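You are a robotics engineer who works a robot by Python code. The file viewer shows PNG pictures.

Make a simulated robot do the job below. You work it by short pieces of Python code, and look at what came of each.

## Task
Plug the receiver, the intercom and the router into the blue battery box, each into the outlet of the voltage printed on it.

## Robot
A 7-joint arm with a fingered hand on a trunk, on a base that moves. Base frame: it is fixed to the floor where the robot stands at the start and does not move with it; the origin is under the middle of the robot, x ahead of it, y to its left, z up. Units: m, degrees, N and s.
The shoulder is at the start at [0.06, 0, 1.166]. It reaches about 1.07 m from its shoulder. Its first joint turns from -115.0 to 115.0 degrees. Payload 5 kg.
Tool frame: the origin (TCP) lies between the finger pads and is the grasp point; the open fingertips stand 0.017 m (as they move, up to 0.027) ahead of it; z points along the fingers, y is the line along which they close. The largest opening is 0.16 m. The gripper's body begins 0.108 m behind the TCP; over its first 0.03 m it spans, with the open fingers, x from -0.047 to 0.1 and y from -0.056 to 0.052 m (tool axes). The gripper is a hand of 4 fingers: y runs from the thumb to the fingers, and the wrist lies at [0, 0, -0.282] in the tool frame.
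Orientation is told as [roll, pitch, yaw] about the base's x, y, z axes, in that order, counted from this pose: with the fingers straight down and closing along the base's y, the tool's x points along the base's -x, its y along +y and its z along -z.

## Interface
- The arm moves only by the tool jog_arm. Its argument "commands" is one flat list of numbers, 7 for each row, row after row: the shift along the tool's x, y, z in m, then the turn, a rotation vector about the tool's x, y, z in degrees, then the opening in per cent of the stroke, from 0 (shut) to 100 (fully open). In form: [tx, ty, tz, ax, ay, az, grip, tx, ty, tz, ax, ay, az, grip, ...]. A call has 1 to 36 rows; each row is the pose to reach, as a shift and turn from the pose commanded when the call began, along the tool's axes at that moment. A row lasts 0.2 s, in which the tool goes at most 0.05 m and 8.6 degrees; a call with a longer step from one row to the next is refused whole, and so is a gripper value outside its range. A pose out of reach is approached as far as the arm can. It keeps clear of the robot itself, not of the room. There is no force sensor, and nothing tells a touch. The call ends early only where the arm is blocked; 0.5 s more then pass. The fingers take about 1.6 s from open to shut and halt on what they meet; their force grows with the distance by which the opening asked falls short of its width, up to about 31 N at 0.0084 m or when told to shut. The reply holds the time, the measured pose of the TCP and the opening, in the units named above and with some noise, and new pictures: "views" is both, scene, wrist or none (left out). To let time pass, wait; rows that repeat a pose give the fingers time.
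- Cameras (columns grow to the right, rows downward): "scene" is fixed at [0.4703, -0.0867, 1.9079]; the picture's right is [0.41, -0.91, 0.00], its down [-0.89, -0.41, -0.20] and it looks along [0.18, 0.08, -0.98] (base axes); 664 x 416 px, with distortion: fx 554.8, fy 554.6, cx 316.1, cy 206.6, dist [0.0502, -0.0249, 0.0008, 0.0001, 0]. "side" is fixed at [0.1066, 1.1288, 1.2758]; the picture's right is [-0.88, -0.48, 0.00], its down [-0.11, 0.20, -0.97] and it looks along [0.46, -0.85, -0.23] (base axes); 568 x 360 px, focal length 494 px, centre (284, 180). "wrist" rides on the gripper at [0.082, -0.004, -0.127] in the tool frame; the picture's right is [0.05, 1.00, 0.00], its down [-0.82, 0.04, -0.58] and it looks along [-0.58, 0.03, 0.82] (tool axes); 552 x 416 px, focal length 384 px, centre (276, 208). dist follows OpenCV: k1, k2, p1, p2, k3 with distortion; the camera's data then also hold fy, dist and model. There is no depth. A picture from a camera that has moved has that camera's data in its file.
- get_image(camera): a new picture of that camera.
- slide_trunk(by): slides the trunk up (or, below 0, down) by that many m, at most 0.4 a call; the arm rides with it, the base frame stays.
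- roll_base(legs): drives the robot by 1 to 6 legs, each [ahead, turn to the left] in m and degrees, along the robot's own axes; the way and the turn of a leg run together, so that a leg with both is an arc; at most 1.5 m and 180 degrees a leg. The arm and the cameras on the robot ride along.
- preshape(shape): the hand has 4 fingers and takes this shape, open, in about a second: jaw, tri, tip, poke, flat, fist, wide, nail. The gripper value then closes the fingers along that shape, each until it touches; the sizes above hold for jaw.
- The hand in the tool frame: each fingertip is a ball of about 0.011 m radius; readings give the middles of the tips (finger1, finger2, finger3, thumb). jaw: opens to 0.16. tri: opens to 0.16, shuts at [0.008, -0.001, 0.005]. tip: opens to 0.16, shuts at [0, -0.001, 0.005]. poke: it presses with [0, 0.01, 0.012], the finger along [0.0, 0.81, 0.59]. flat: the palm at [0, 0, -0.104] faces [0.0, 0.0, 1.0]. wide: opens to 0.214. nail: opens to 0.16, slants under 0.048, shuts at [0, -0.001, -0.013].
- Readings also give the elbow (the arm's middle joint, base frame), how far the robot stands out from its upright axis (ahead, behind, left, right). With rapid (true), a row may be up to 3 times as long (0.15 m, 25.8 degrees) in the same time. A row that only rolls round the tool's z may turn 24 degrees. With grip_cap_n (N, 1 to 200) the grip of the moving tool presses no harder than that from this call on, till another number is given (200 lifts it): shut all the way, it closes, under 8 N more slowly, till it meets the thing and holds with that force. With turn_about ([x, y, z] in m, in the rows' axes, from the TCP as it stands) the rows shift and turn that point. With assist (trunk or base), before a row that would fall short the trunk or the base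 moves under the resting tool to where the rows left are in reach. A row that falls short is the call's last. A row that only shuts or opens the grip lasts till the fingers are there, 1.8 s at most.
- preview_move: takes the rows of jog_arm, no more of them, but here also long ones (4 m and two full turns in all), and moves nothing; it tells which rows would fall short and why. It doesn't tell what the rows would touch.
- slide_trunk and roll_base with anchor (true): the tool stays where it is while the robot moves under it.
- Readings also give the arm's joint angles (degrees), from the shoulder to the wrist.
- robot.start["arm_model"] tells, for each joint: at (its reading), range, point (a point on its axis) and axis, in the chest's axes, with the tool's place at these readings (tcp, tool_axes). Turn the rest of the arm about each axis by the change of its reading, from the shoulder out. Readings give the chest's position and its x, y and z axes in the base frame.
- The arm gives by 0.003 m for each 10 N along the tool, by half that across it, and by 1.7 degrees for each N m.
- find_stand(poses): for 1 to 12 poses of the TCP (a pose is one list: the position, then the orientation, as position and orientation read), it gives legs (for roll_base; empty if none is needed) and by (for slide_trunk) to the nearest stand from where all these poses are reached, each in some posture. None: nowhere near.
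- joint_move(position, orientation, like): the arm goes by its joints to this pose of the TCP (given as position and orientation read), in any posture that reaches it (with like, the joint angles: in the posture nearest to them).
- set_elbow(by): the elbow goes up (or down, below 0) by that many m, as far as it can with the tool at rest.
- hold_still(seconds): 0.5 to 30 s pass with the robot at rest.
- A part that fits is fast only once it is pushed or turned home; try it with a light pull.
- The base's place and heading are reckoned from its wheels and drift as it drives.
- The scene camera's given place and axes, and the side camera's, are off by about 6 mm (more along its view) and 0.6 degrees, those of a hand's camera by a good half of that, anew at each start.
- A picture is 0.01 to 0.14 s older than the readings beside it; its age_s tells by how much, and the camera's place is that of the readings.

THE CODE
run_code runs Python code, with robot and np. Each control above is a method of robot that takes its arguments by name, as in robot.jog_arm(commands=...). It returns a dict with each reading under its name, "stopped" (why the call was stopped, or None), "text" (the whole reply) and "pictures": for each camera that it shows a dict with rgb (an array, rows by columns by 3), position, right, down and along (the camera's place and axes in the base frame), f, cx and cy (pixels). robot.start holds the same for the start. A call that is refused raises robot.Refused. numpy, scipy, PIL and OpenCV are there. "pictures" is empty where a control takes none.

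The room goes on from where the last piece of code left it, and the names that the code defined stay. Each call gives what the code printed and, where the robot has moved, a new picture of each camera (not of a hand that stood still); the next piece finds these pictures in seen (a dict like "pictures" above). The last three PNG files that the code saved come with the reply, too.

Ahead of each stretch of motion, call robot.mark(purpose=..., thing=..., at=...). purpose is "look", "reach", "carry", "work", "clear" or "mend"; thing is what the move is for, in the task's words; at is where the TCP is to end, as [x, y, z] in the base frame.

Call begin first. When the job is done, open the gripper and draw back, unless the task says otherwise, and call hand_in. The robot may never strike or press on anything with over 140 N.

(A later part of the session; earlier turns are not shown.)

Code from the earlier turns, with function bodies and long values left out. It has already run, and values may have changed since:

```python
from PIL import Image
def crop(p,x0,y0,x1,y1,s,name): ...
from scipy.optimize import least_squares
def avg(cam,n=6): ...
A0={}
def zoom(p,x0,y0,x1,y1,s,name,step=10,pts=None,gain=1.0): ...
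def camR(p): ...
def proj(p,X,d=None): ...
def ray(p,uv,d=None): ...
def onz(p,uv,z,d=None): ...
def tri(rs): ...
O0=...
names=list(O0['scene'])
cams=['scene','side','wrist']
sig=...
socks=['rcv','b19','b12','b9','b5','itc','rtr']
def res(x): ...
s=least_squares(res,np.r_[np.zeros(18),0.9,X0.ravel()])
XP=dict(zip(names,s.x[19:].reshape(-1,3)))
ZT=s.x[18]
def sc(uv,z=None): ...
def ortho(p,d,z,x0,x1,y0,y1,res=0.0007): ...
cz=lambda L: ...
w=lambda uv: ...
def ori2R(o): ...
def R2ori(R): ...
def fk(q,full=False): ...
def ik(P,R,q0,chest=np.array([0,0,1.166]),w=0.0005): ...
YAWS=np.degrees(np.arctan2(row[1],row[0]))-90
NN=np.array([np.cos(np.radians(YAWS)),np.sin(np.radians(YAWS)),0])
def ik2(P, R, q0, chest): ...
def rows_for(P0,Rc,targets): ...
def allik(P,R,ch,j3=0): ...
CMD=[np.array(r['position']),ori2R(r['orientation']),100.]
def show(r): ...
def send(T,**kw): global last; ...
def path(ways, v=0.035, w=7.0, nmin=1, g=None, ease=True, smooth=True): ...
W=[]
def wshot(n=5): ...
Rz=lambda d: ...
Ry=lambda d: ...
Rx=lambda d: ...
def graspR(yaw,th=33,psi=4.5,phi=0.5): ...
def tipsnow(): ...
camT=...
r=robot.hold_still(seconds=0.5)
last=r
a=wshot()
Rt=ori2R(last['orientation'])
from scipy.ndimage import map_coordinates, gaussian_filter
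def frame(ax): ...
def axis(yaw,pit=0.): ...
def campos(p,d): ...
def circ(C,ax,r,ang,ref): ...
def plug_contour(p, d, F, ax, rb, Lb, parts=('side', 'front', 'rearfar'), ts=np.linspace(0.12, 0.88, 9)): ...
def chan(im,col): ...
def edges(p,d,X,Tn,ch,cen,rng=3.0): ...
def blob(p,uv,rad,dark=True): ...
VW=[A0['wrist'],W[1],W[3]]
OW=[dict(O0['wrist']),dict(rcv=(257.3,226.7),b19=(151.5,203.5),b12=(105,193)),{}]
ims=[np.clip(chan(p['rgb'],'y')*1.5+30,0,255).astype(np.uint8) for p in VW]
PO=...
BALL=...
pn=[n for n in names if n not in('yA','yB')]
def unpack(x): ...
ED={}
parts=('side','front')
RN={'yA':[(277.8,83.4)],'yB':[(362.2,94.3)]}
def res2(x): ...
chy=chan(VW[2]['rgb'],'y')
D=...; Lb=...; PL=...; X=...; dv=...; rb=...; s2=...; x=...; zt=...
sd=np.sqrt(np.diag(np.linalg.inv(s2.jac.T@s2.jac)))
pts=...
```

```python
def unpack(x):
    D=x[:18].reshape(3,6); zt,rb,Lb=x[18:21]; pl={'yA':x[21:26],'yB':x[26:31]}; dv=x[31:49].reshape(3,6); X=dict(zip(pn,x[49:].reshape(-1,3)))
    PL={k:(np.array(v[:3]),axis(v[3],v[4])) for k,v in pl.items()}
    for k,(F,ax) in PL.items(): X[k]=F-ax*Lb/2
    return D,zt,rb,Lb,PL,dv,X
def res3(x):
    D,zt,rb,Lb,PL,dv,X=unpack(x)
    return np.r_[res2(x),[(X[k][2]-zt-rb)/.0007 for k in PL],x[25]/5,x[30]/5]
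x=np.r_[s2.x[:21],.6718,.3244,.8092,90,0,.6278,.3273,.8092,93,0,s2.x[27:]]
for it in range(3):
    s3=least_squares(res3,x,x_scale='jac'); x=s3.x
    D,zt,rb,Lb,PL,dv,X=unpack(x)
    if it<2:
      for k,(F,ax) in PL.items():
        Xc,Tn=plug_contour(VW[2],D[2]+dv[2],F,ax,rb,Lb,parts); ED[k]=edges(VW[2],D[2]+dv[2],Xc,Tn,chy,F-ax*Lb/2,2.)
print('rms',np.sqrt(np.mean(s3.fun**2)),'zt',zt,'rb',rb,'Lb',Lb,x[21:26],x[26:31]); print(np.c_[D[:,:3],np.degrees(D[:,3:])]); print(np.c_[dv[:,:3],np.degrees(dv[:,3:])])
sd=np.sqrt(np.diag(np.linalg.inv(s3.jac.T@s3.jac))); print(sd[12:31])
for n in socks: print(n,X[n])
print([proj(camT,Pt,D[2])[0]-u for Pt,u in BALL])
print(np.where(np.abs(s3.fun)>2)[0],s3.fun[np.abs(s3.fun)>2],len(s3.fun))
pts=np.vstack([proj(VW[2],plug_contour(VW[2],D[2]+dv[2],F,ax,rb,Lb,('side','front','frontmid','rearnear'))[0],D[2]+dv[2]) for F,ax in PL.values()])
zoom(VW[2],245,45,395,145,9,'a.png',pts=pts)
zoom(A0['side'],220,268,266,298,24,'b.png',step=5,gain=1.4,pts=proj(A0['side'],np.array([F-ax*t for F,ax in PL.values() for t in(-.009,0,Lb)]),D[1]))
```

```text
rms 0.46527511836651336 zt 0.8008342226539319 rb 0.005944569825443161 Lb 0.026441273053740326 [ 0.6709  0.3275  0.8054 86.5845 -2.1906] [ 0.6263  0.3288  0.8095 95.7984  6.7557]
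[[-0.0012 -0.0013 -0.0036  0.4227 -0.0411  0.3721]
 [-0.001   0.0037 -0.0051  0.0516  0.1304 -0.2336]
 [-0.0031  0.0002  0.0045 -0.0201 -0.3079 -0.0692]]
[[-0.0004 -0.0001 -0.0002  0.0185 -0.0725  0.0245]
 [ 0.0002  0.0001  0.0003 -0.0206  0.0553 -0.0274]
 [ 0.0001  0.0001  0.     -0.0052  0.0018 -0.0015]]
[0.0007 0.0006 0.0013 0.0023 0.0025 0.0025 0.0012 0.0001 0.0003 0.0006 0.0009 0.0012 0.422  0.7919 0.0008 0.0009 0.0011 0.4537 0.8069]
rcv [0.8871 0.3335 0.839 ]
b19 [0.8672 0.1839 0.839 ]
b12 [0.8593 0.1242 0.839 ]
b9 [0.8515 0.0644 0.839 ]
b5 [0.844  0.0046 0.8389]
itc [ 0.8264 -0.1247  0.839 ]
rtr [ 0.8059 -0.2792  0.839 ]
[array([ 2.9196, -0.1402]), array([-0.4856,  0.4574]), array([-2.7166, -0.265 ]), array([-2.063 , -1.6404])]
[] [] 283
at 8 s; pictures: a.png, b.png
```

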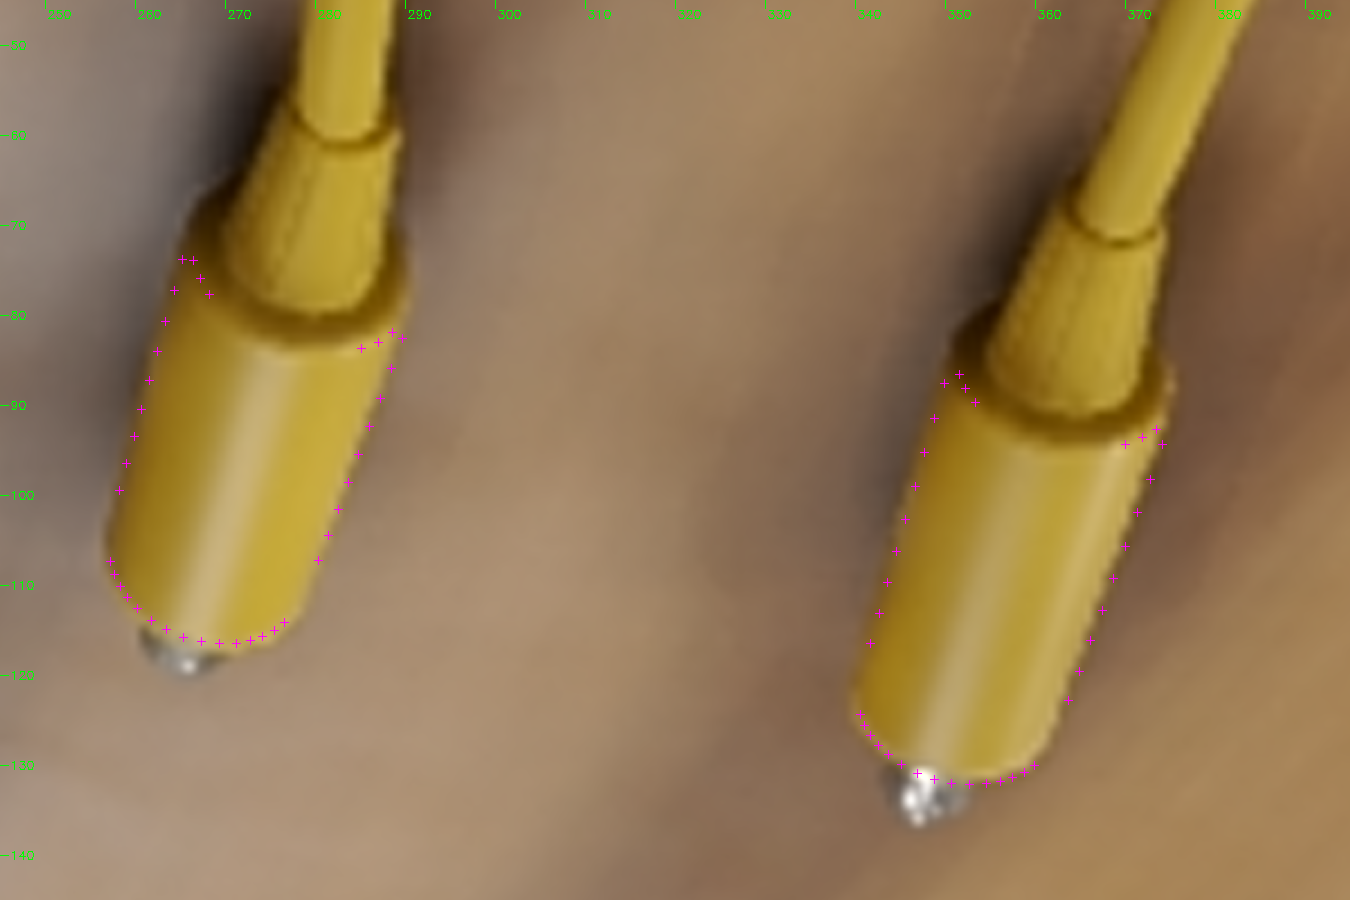

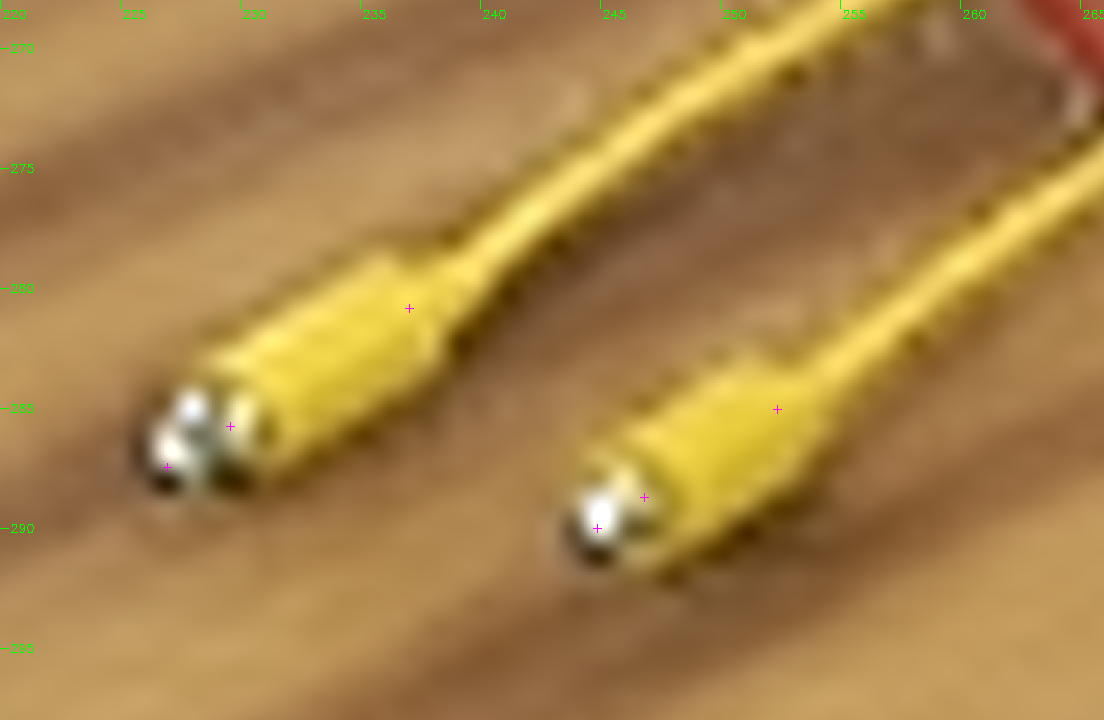

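```python
b,_=avg('side',8)
o1=zoom(A0['side'],220,240,330,298,12,'a.png',step=5,gain=1.4); o2=zoom(b,220,240,330,298,12,'a.png',step=5,gain=1.4)
Image.fromarray(np.vstack([o1,o2])).save('a.png')
from scipy.ndimage import spline_filter
def samp(p,U):
    if 'spl' not in p: p['spl']=[spline_filter(np.asarray(p['rgb'],float)[...,c],3) for c in range(3)]
    return np.stack([map_coordinates(sp,[U[...,1],U[...,0]],order=3,prefilter=False) for sp in p['spl']],-1)
def edges2(p,d,X,Tn,cen,rng=2.0,flip=None):
    u=proj(p,X,d); t=proj(p,X+Tn/np.linalg.norm(Tn,axis=1)[:,None]*1e-4,d)-u; t/=np.linalg.norm(t,axis=1)[:,None]
    n=np.c_[t[:,1],-t[:,0]]; n*=np.sign(((u-proj(p,cen,d))*n).sum(1))[:,None]
    ss=np.arange(-rng-.5,rng+.51,.1)
    U=u[:,None,None,:]+ss[None,:,None,None]*n[:,None,None,:]+np.array([-1,-.5,0,.5,1])[None,None,:,None]*t[:,None,None,:]
    pr=samp(p,U).mean(2); g=np.linalg.norm(pr[:,10:]-pr[:,:-10],axis=2); i=g.argmax(1)
    return u+ss[5:-5][i][:,None]*n,n,g.max(1)
d=D[2]+dv[2]
allE=[]
for k,(F,ax) in PL.items():
    y=np.r_[F,x[24:26] if k=='yA' else x[29:31]]
    pa=('side','front','rearnear')
    for it in range(4):
        F,ax=y[:3],axis(*y[3:]); Xc,Tn=plug_contour(VW[2],d,F,ax,.006,.0262,pa); E,n,w=edges2(VW[2],d,Xc,Tn,F-ax*.013,1.6)
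        def f(y):
            Xc,_=plug_contour(VW[2],d,y[:3],axis(*y[3:]),.006,.0262,pa); return ((proj(VW[2],Xc,d)-E)*n).sum(1)/.3
        q=least_squares(f,y,x_scale=[.001]*3+[1,1],loss='soft_l1'); y=q.x
    print(k,y,np.sqrt(np.mean(q.fun**2))*.3,np.sqrt(np.diag(np.linalg.inv(q.jac.T@q.jac)))); allE.append(E)
zoom(VW[2],245,45,395,145,9,'b.png',pts=np.vstack(allE))
```

```text
yA [ 0.6708  0.3284  0.8053 87.0211  0.9371] 0.47631496324060085 [0.0002 0.0012 0.0008 0.3555 0.7565]
yB [ 0.6261  0.3302  0.8085 95.5198  8.2023] 0.27055961403339435 [0.0004 0.0012 0.0008 0.3115 0.5646]
at 8 s; pictures: a.png, b.png
```

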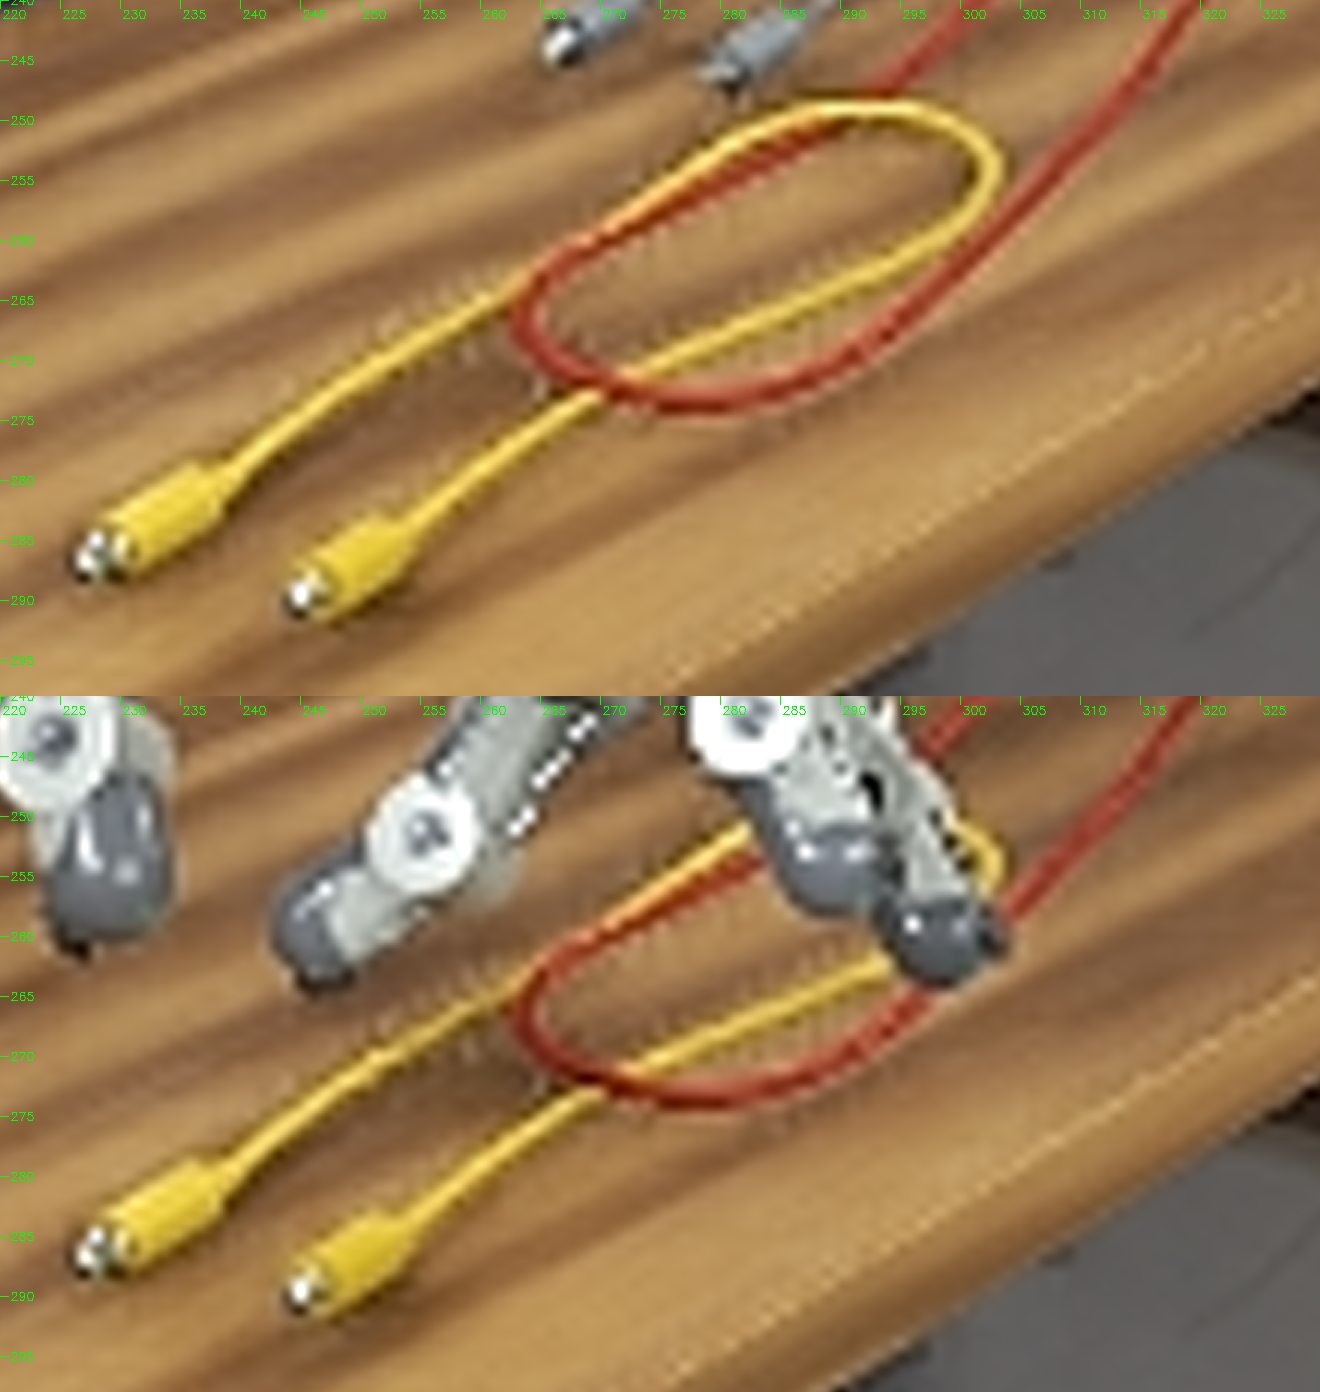

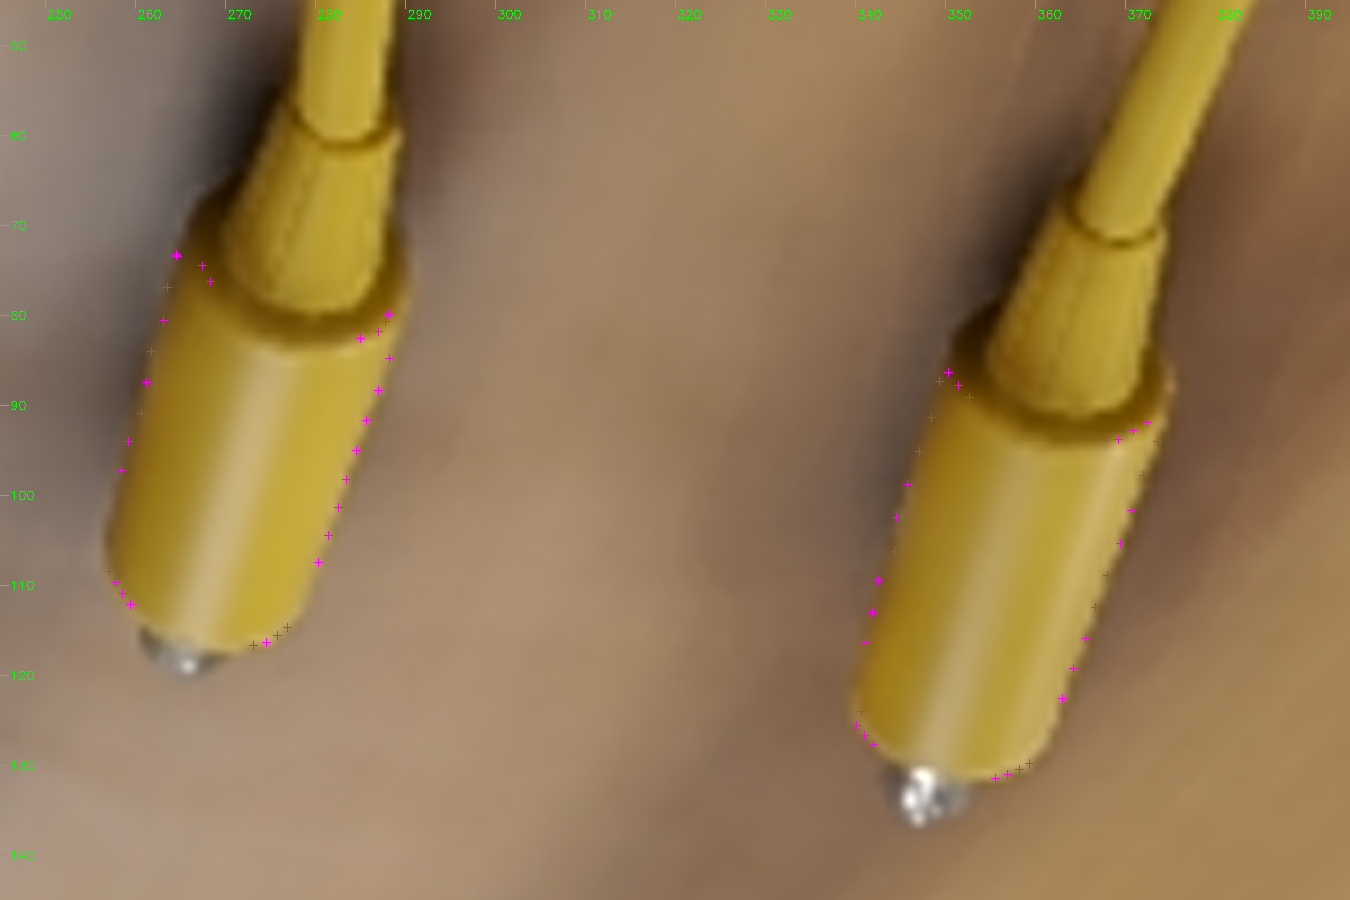

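```python
DW=D[2].copy(); DC={'scene':D[0].copy(),'side':D[1].copy()}; XP=dict(X); ZT=0.8002; RB=.006; LB=.0262
def toolpose(a):
    R=camR(a)@camR(camT).T; return np.array(a['position'])-R@camT['position'],R
def cmd_for(a,P,R):
    # commanded pose that brings the (camera-derived) tool pose to P,R
    Pa,Ra=toolpose(a); return CMD[0]+(P-Pa), R@Ra.T@CMD[1]
c,v=ray(camT,(286,183),DW); PIN=c+v*(0-c[0])/v[0]; print('gap middle in tool',PIN)
PIN=np.array([0,-0.0003,0.005])
a=W[-1]; print(toolpose(a)[0],R2ori(toolpose(a)[1]),CMD[0])
F=np.array([.6708,.3281,.8058]); ax=axis(87)
Rg=graspR(87); pin=F-ax*.0185; pin[2]=ZT+.0122
Pg,Rgc=cmd_for(a,pin-Rg@PIN,Rg); print(Pg,R2ori(Rgc))
T=path([(Pg+[0,0,.008],Rgc)],v=.02)+[(Pg+[0,0,.003],Rgc,14.),(Pg,Rgc,14.),(Pg,Rgc,14.),(Pg,Rgc,14.)]
r=send(T)
a=wshot(); print(toolpose(a)[0]+toolpose(a)[1]@PIN,pin,R2ori(toolpose(a)[1])); zoom(a,200,100,380,250,7,'a.png',gain=1.5)
b,_=avg('side',6); zoom(b,205,235,315,305,12,'b.png',gain=1.5)
```

```text
gap middle in tool [0.     0.0004 0.0039]
[0.6667 0.2965 0.8655] [  0.5994 -32.7371  95.7697] [0.6661 0.2979 0.8647]
[0.669  0.3083 0.8158] [  0.5904 -33.3385  91.082 ]
t 9.8 pos [0.6698, 0.3091, 0.8196] ori [0.3, -33.5, 91.4] w 0.0237 stopped None
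 tips [[0.0301, 0.1247, -0.0148], [-0.0001, 0.0207, 0.0062], [-0.0295, 0.124, -0.0148], [-0.0007, -0.0222, 0.0037]]
 q [19.6, 75.6, 55.9, 81.5, -44.7, 44.8, -165.2] elbow [0.4278, -0.0984, 1.2369] chest [-0.0011, 0.0005, 1.1632]
[0.6692 0.3106 0.8159] [0.6698 0.3096 0.8124] [  0.1972 -33.398   91.37  ]
at 10 s; pictures: scene, wrist, side, a.png, b.png
```

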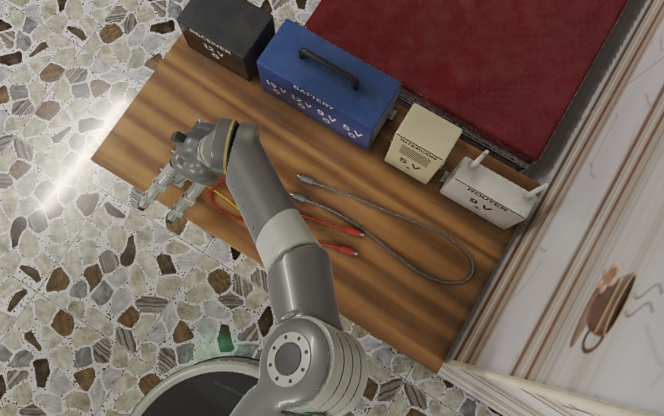

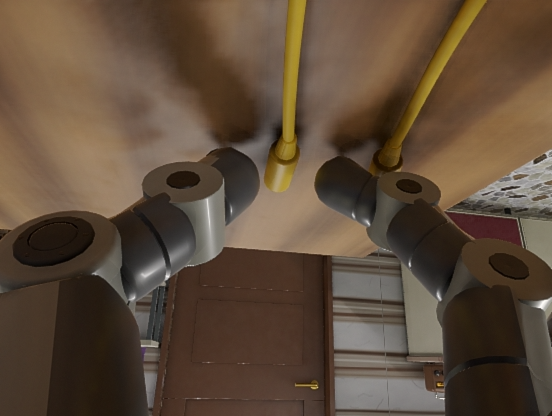

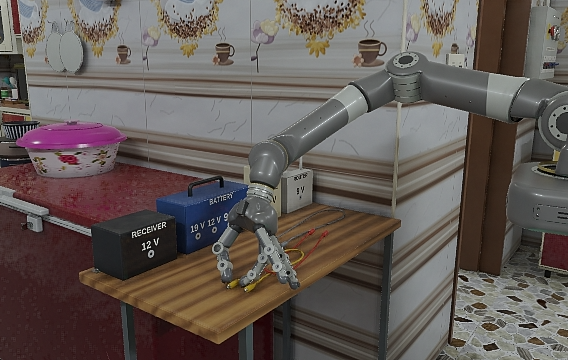

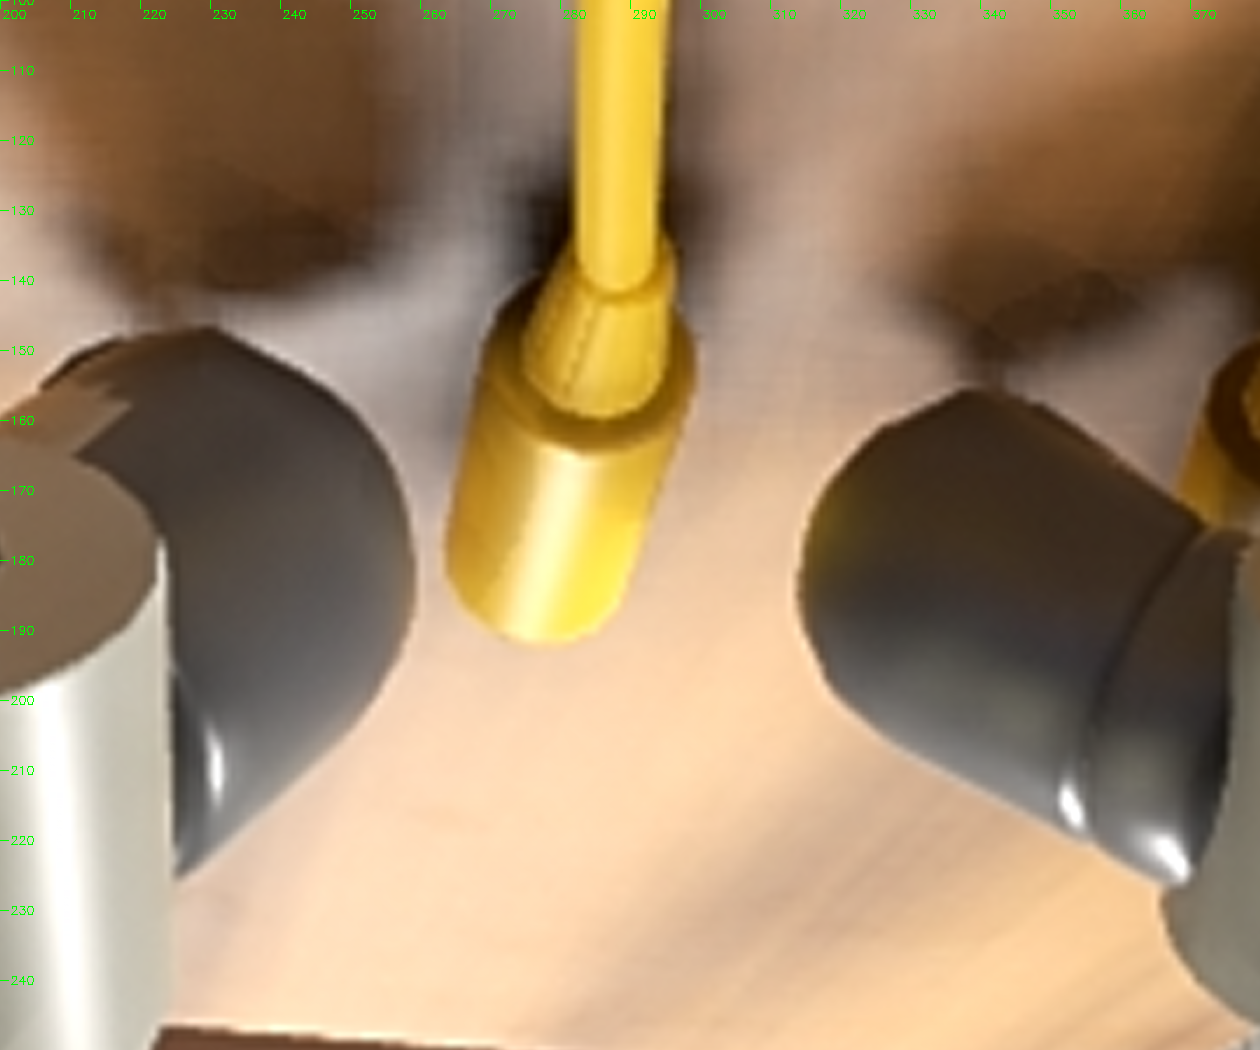

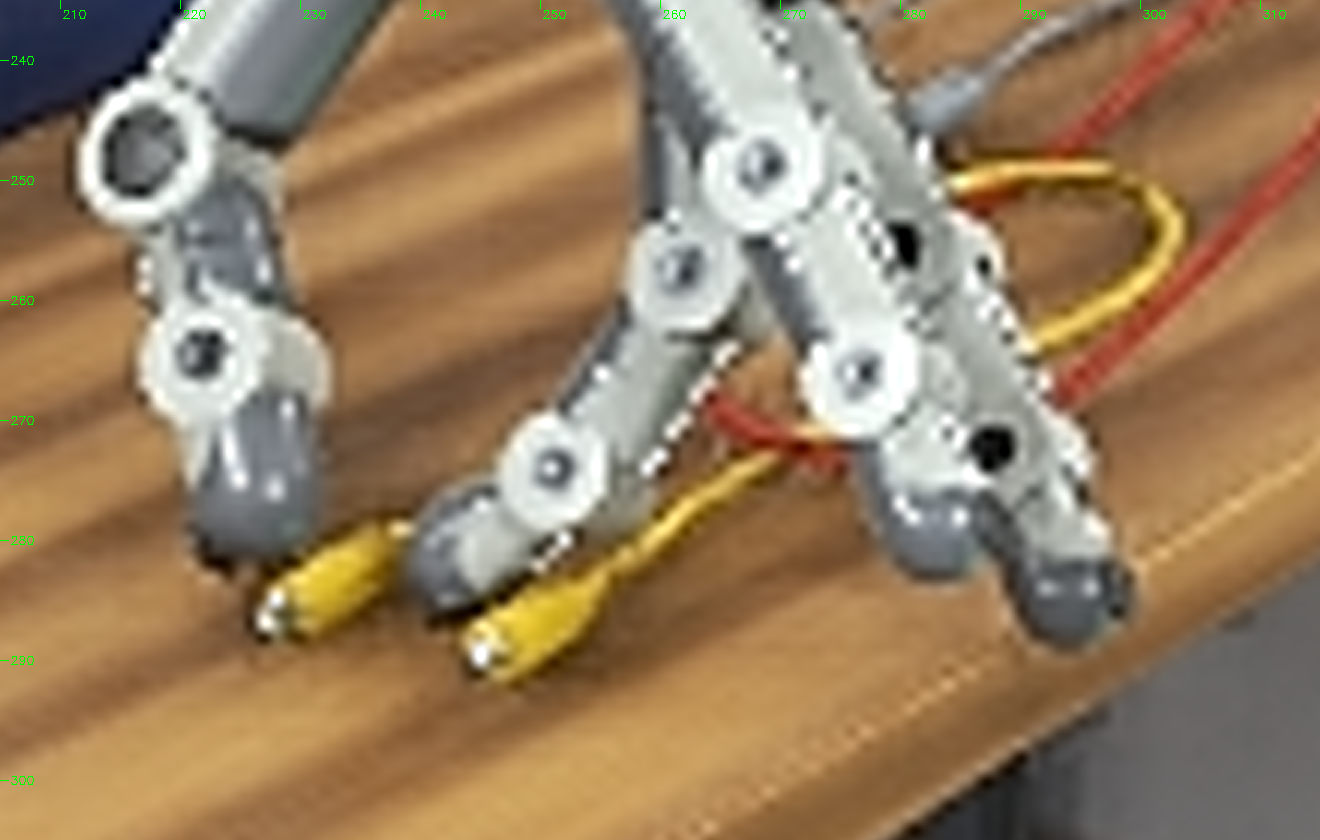

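```python
def fitplug(p,y,d=None,pa=('side','front','frontmid','rearnear'),rng=(3,2,1.5,1.2),mask=None,ts=np.linspace(.12,.88,9),prior=None,out=True):
    d=DW if d is None else d; y=np.array(y,float)
    for rg in rng:
        F,ax=y[:3],axis(*y[3:]); Xc,Tn=plug_contour(p,d,F,ax,RB,LB,pa,ts); E,n,w=edges2(p,d,Xc,Tn,F-ax*LB/2,rg)
        ww=np.clip(w/25,0,1)
        if mask is not None: ww=ww*np.array([mask(e) for e in E])
        def f(y):
            Xc,_=plug_contour(p,d,y[:3],axis(*y[3:]),RB,LB,pa,ts); r=((proj(p,Xc,d)-E)*n).sum(1)/.3*ww
            return r if prior is None else np.r_[r,prior(y)]
        q=least_squares(f,y,x_scale=[.001]*3+[1,1],loss='soft_l1'); y=q.x
    if out: print('plug',y,'rms px',round(np.sqrt(np.mean(q.fun**2))*.3,2),'sd',np.sqrt(np.diag(np.linalg.pinv(q.jac.T@q.jac))))
    return y,E[ww>0]
def model_pts(p,y,d=None):
    d=DW if d is None else d; F,ax=y[:3],axis(*y[3:])
    return proj(p,plug_contour(p,d,F,ax,RB,LB,('side','front','frontmid','rearnear'))[0],d)
a=W[-1]; y0=np.r_[.6708,.3281,.8058,87,0]
o1=zoom(a,245,125,325,205,9,'a.png',gain=1.5,pts=model_pts(a,y0))
y,E=fitplug(a,y0)
o2=zoom(a,245,125,325,205,9,'a.png',gain=1.5,pts=E); Image.fromarray(np.hstack([o1,o2])).save('a.png')
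Pa,Ra=toolpose(a); pin=Pa+Ra@PIN; ax,l,u=frame(axis(*y[3:])); print('pinch rel plug front (fwd,left,up)',[(pin-y[:3])@k for k in(ax,l,u)])
```

```text
plug [ 0.6713  0.3279  0.8069 87.1127  0.3427] rms px 0.34 sd [0.0001 0.0009 0.0004 0.2611 0.4648]
pinch rel plug front (fwd,left,up) [np.float64(-0.017320302205295405), np.float64(0.0011692054128603253), np.float64(0.009139206733208376)]
at 10 s; pictures: a.png
```

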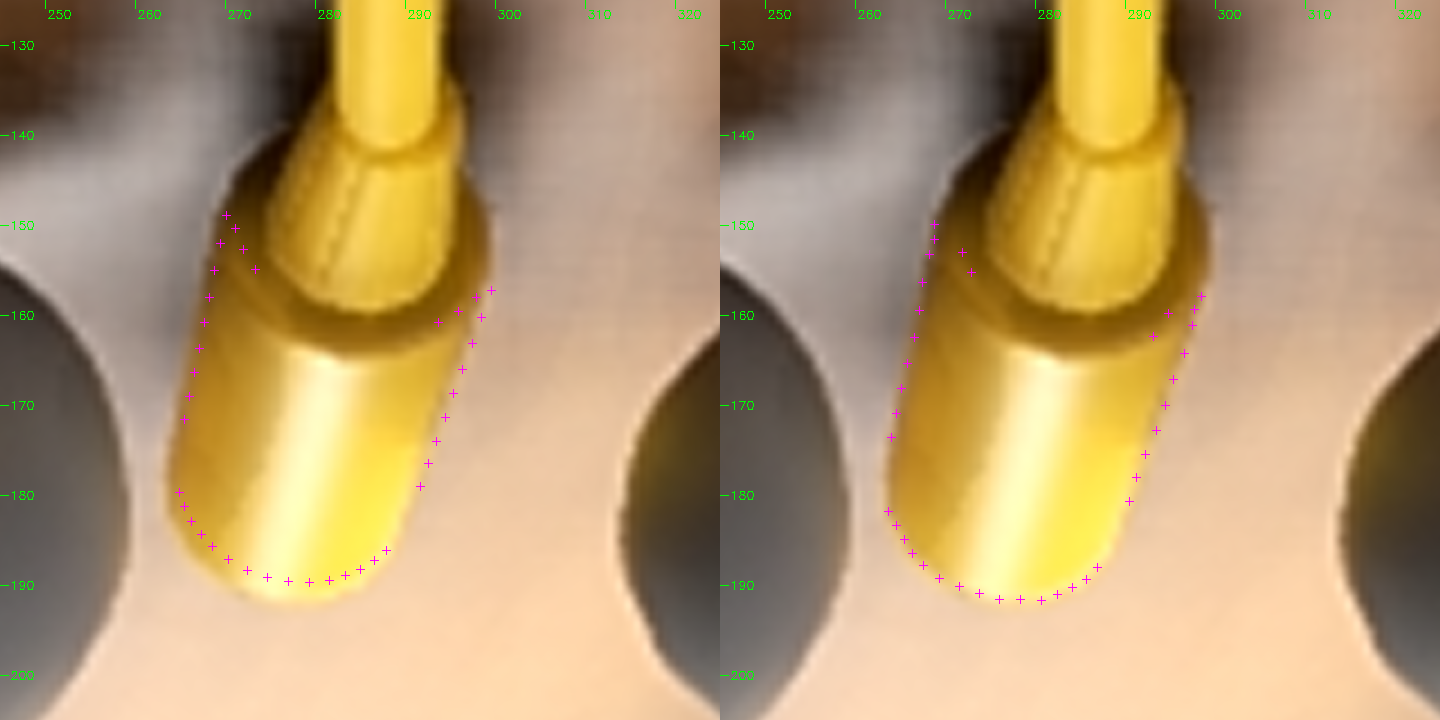

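```python
P1=CMD[0]+np.array([.0013,-.0008,.001]); R1=CMD[1]
r=send([(P1,R1,14.),(P1,R1,0.),(P1,R1,0.),(P1,R1,0.)],grip_cap_n=12)
a1=wshot(); o1=zoom(a1,230,115,340,225,6,'a.png',gain=1.5)
robot.mark(purpose='carry',thing='yellow lead plug to the battery 12 V outlet',at=[0.838,0.127,0.85])
r=send([(P1+[0,0,h],R1,0.) for h in(.006,.014,.024,.034,.04,.04)])
a=wshot(); o2=zoom(a,230,115,340,225,6,'a.png',gain=1.5); Image.fromarray(np.hstack([o1,o2])).save('a.png')
b,_=avg('side',6); zoom(b,205,225,315,305,12,'b.png',gain=1.5)
```

```text
t 12.0 pos [0.6705, 0.3081, 0.8195] ori [0.3, -33.5, 91.4] w 0.0013 stopped None
 tips [[0.0298, 0.1141, -0.0059], [0.0008, 0.0096, 0.0072], [-0.0309, 0.1123, -0.0057], [0.0007, -0.0139, 0.0042]]
 q [19.5, 75.7, 55.9, 81.1, -44.6, 45.3, -165.5] elbow [0.4278, -0.0984, 1.2369] chest [-0.001, 0.0005, 1.1631]
t 13.7 pos [0.6718, 0.308, 0.8578] ori [0.7, -33.3, 91.3] w 0.0001 stopped None
 tips [[0.0298, 0.0984, 0.0033], [0.0006, 0.0053, 0.0046], [-0.0299, 0.0983, 0.0032], [-0.0003, -0.0113, 0.0028]]
 q [20.3, 72.2, 57.5, 82.2, -43.9, 48.1, -165.3] elbow [0.4228, -0.0992, 1.2619] chest [-0.0007, 0.0006, 1.1631]
at 14 s; pictures: scene, wrist, side, a.png, b.png
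```

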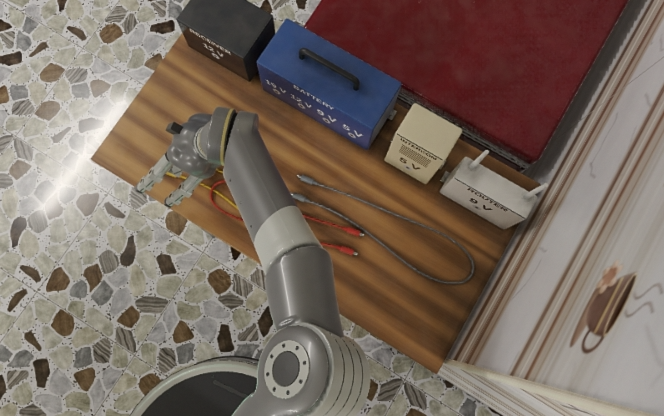

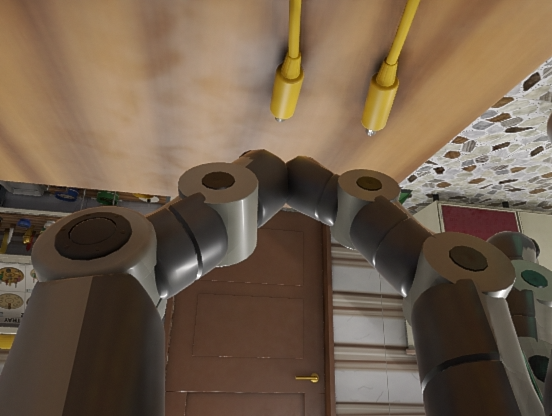

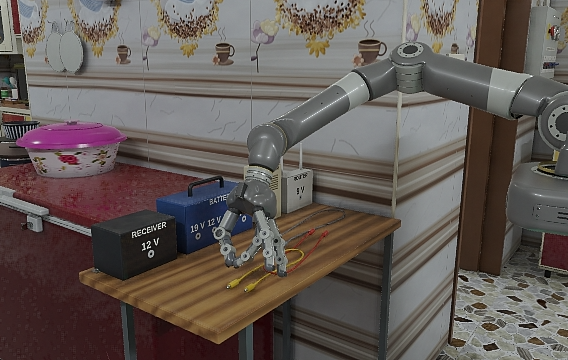

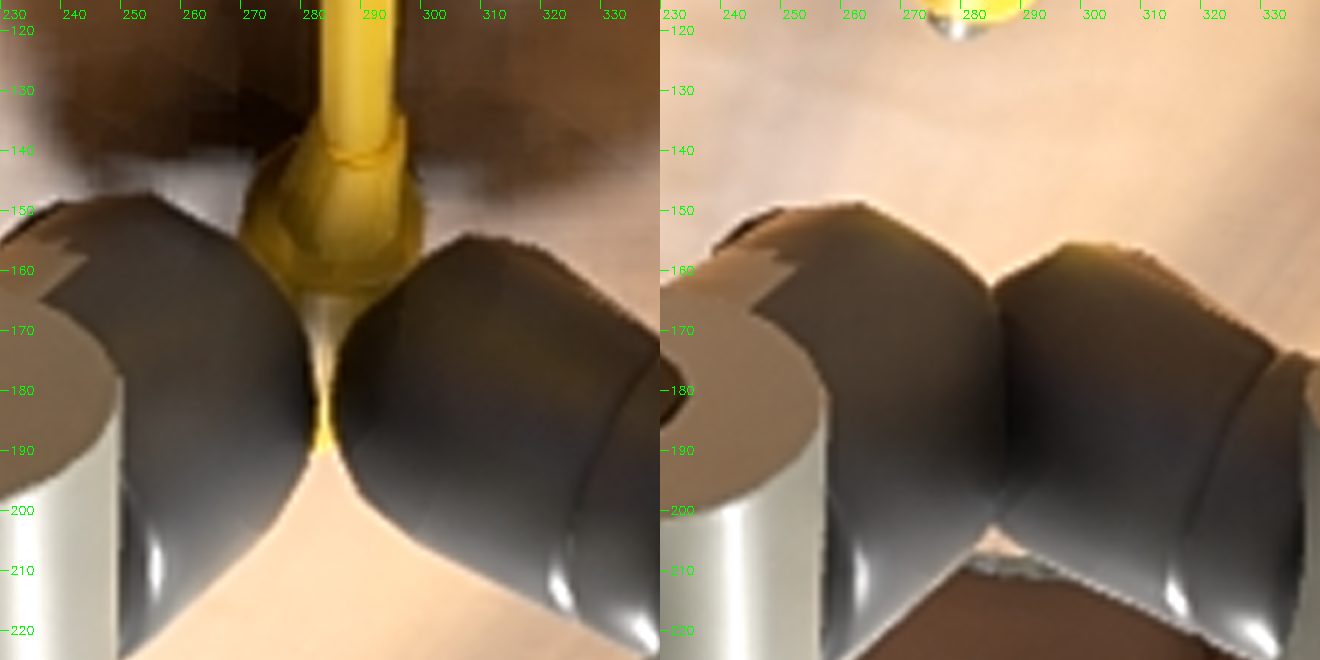

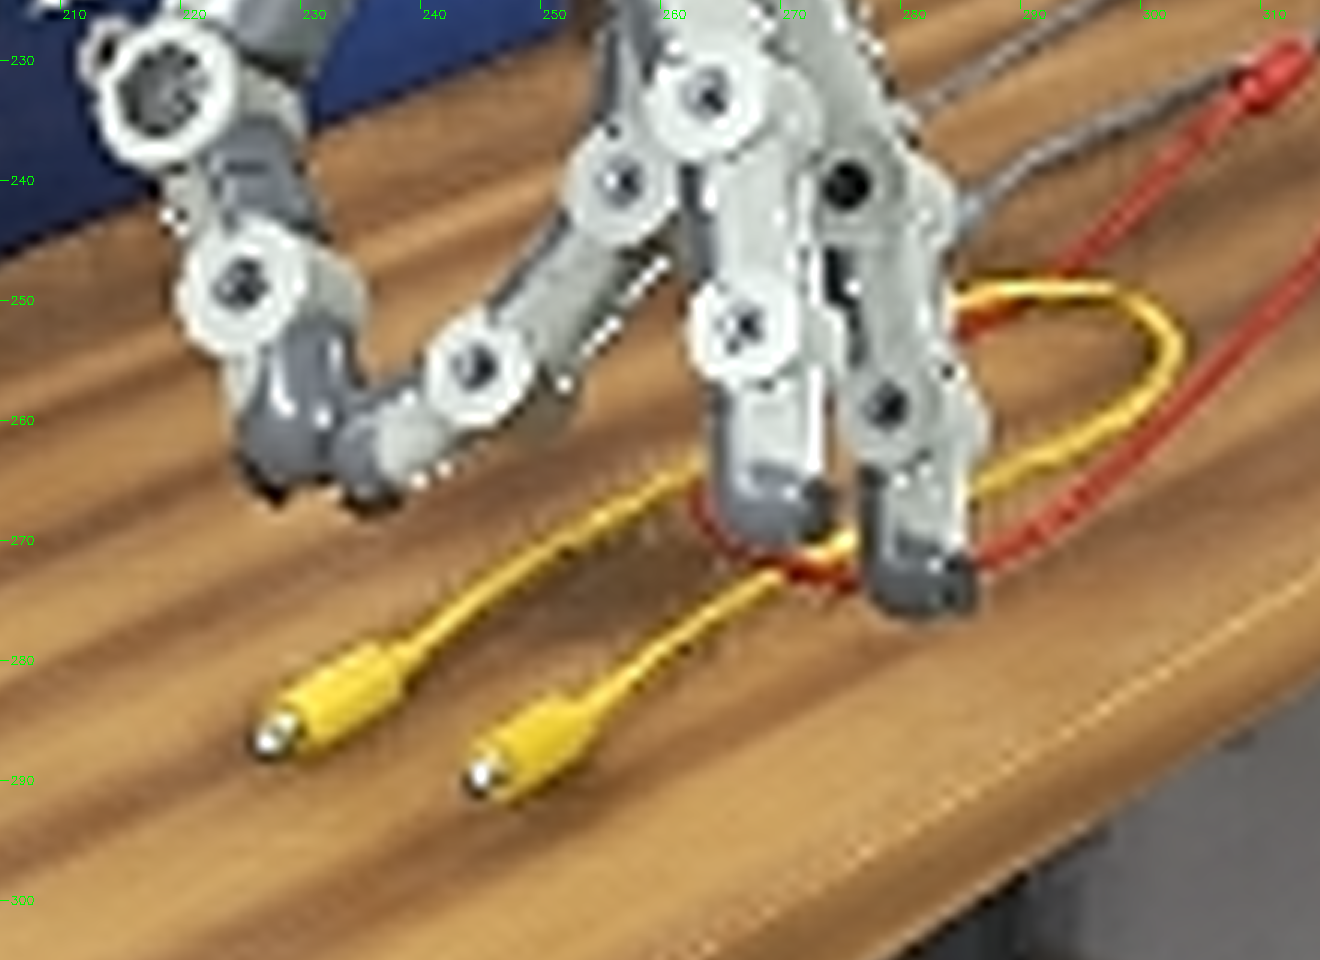

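```python
a=W[-1]
y,E=fitplug(a,[.6713,.3279,.8069,87,0],pa=('side','front','rearnear')); yA=y
y2,E2=fitplug(a,[.6265,.3300,.8095,95.5,8],pa=('side','front','rearnear')); yB=y2
zoom(a,255,45,415,145,8,'a.png',pts=np.vstack([E,E2]))
b,_=avg('side',8); zoom(b,215,245,250,275,30,'b.png',gain=1.6,step=5,pts=proj(b,tipsnow(),DC['side']))
for th in(45,50):
    Rg=graspR(87,th,2,1); Pg=yA[:3]-axis(87)*.018+[0,0,.007]-Rg@PIN; Ri=graspR(YAWS,th,2,1)
    r=robot.preview_move(commands=rows_for(CMD[0],CMD[1],[(Pg+[0,0,.02],Rg,14),(Pg,Rg,14),(Pg+[0,0,.06],Rg,14),(XP['b12']-NN*.02,Ri,14)])); print(th,r['text'])
    q,e=ik2(Pg,Rg,np.array(last['joint angles']),np.array([0,0,1.163])); print(q.round(0),e,(fk(q,1)[2][3]+[0,0,1.166]).round(2))
    for n in('rcv','b9','rtr'): print(n,[q.round(0) for q in allik(XP[n]-NN*.02,Ri,np.array([0,0,1.166]))])
print(sc((91,159),.801),sc((437,373),.801))
```

```text
plug [ 0.6699  0.3279  0.8051 87.3275  0.6965] rms px 0.36 sd [0.0001 0.0011 0.0007 0.3221 0.5329]
Traceback (most recent call last):
  File "code24", line 4, in <module>
    y2,E2=fitplug(a,[.6265,.3300,.8095,95.5,8],pa=('side','front','rearnear')); yB=y2
          ~~~~~~~^^^^^^^^^^^^^^^^^^^^^^^^^^^^^^^^^^^^^^^^^^^^^^^^^^^^^^^^^^^^^
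  File "code22", line 11, in fitplug
    q=least_squares(f,y,x_scale=[.001]*3+[1,1],loss='soft_l1'); y=q.x
  File "code22", line 9, in f
    Xc,_=plug_contour(p,d,y[:3],axis(*y[3:]),RB,LB,pa,ts); r=((proj(p,Xc,d)-E)*n).sum(1)/.3*ww
                                                               ~~~~~~~~~~~~^~
ValueError: operands could not be broadcast together with shapes (24,2) (32,2)
at 14 s; pictures: none, as the robot has not moved
```

```python
_pc=plug_contour
def plug_contour(p,d,F,ax,rb,Lb,parts=('side','front'),ts=np.linspace(.12,.88,9)):
    c=campos(p,d); v=c-F; h=np.linalg.norm(v-ax*(v@ax)); a0=np.arccos(min(rb/h,.99))
    pts=[];tan=[]
    if 'side' in parts:
        for sg in(1,-1):
            for t in ts:
                pts.append(circ(F-ax*Lb*t,ax,rb,np.array([sg*a0]),v)[0]); tan.append(-sg*ax)
    def arc(C,r,angs):
        angs=np.radians(angs); X=circ(C,ax,r,angs,v); pts.extend(X); tan.extend(circ(C,ax,r,angs+.01,v)-X)
    if 'front' in parts: arc(F,rb,[-62,-54,-46,-38,38,46,54,62])
    if 'frontmid' in parts: arc(F,rb,[-30,-20,-10,0,10,20,30])
    if 'rearnear' in parts: arc(F-ax*Lb,rb,[-62,-52,-42,42,52,62])
    if 'rearmid' in parts: arc(F-ax*Lb,rb,[-30,-20,-10,0,10,20,30])
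    if 'rearfar' in parts: arc(F-ax*Lb,rb,[-135,-125,-115,-105,-95,95,105,115,125,135])
    return np.array(pts),np.array(tan)
a=W[-1]
zoom(a,255,45,415,145,8,'a.png',pts=np.vstack([model_pts(a,yA),model_pts(a,np.array([.6265,.3300,.8095,95.5,8]))]))
b,_=avg('side',8); zoom(b,215,245,250,275,30,'b.png',gain=1.6,step=5,pts=proj(b,tipsnow(),DC['side']))
for th in(45,50):
    Rg=graspR(87,th,2,1); Pg=yA[:3]-axis(87)*.018+[0,0,.007]-Rg@PIN; Ri=graspR(YAWS,th,2,1)
    r=robot.preview_move(commands=rows_for(CMD[0],CMD[1],[(Pg+[0,0,.02],Rg,14),(Pg,Rg,14),(Pg+[0,0,.06],Rg,14),(XP['b12']-NN*.02,Ri,14)])); print(th,r['text'])
    q,e=ik2(Pg,Rg,np.array(last['joint angles']),np.array([0,0,1.163])); print(q.round(0),e,(fk(q,1)[2][3]+[0,0,1.166]).round(2))
    for n in('rcv','b9','rtr'): print(n,[q.round(0) for q in allik(XP[n]-NN*.02,Ri,np.array([0,0,1.166]))])
print(sc((91,159),.801),sc((437,373),.801))
```

```text
45 every row is in reach
fingertips at the last pose, as now bent (base frame): [[0.831, 0.226, 0.819], [0.844, 0.132, 0.837], [0.873, 0.221, 0.861], [0.841, 0.115, 0.838]]
[  32.   97.   77.   83.  -71.   52. -160.] 0.0015748469891885134 [ 0.41 -0.17  1.11]
rcv [array([-30.,  70.,   0.,  60., -75.,  30.,  -5.]), array([ -30.,   70.,    0.,   60.,  120.,  -30., -169.])]
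b9 [array([  -8.,   55.,    0.,   93., -150.,   18.,   62.]), array([  -8.,   55.,    0.,   93.,   39.,  -18., -109.])]
rtr [array([ 26.,  56.,   0.,  91., 118.,  21., 125.]), array([ 26.,  56.,   0.,  91., -51., -21., -44.])]
50 every row is in reach
fingertips at the last pose, as now bent (base frame): [[0.833, 0.226, 0.817], [0.844, 0.132, 0.837], [0.871, 0.221, 0.863], [0.841, 0.115, 0.838]]
[  35.  105.   83.   83.  -77.   56. -163.] 0.00019027543515696916 [ 0.39 -0.18  1.06]
rcv [array([-31.,  70.,   0.,  63., -93.,  31.,  13.]), array([ -31.,   70.,    0.,   63.,  103.,  -31., -152.])]
b9 [array([  -9.,   56.,    0.,   96., -161.,   27.,   69.]), array([ -9.,  56.,   0.,  96.,  33., -27., -98.])]
rtr [array([ 27.,  57.,   0.,  94., 129.,  29., 110.]), array([ 27.,  57.,   0.,  94., -36., -29., -55.])]
[0.5874 0.4793 0.801 ] [ 0.4833 -0.3311  0.801 ]
at 14 s; pictures: scene, wrist, side, a.png, b.png
```

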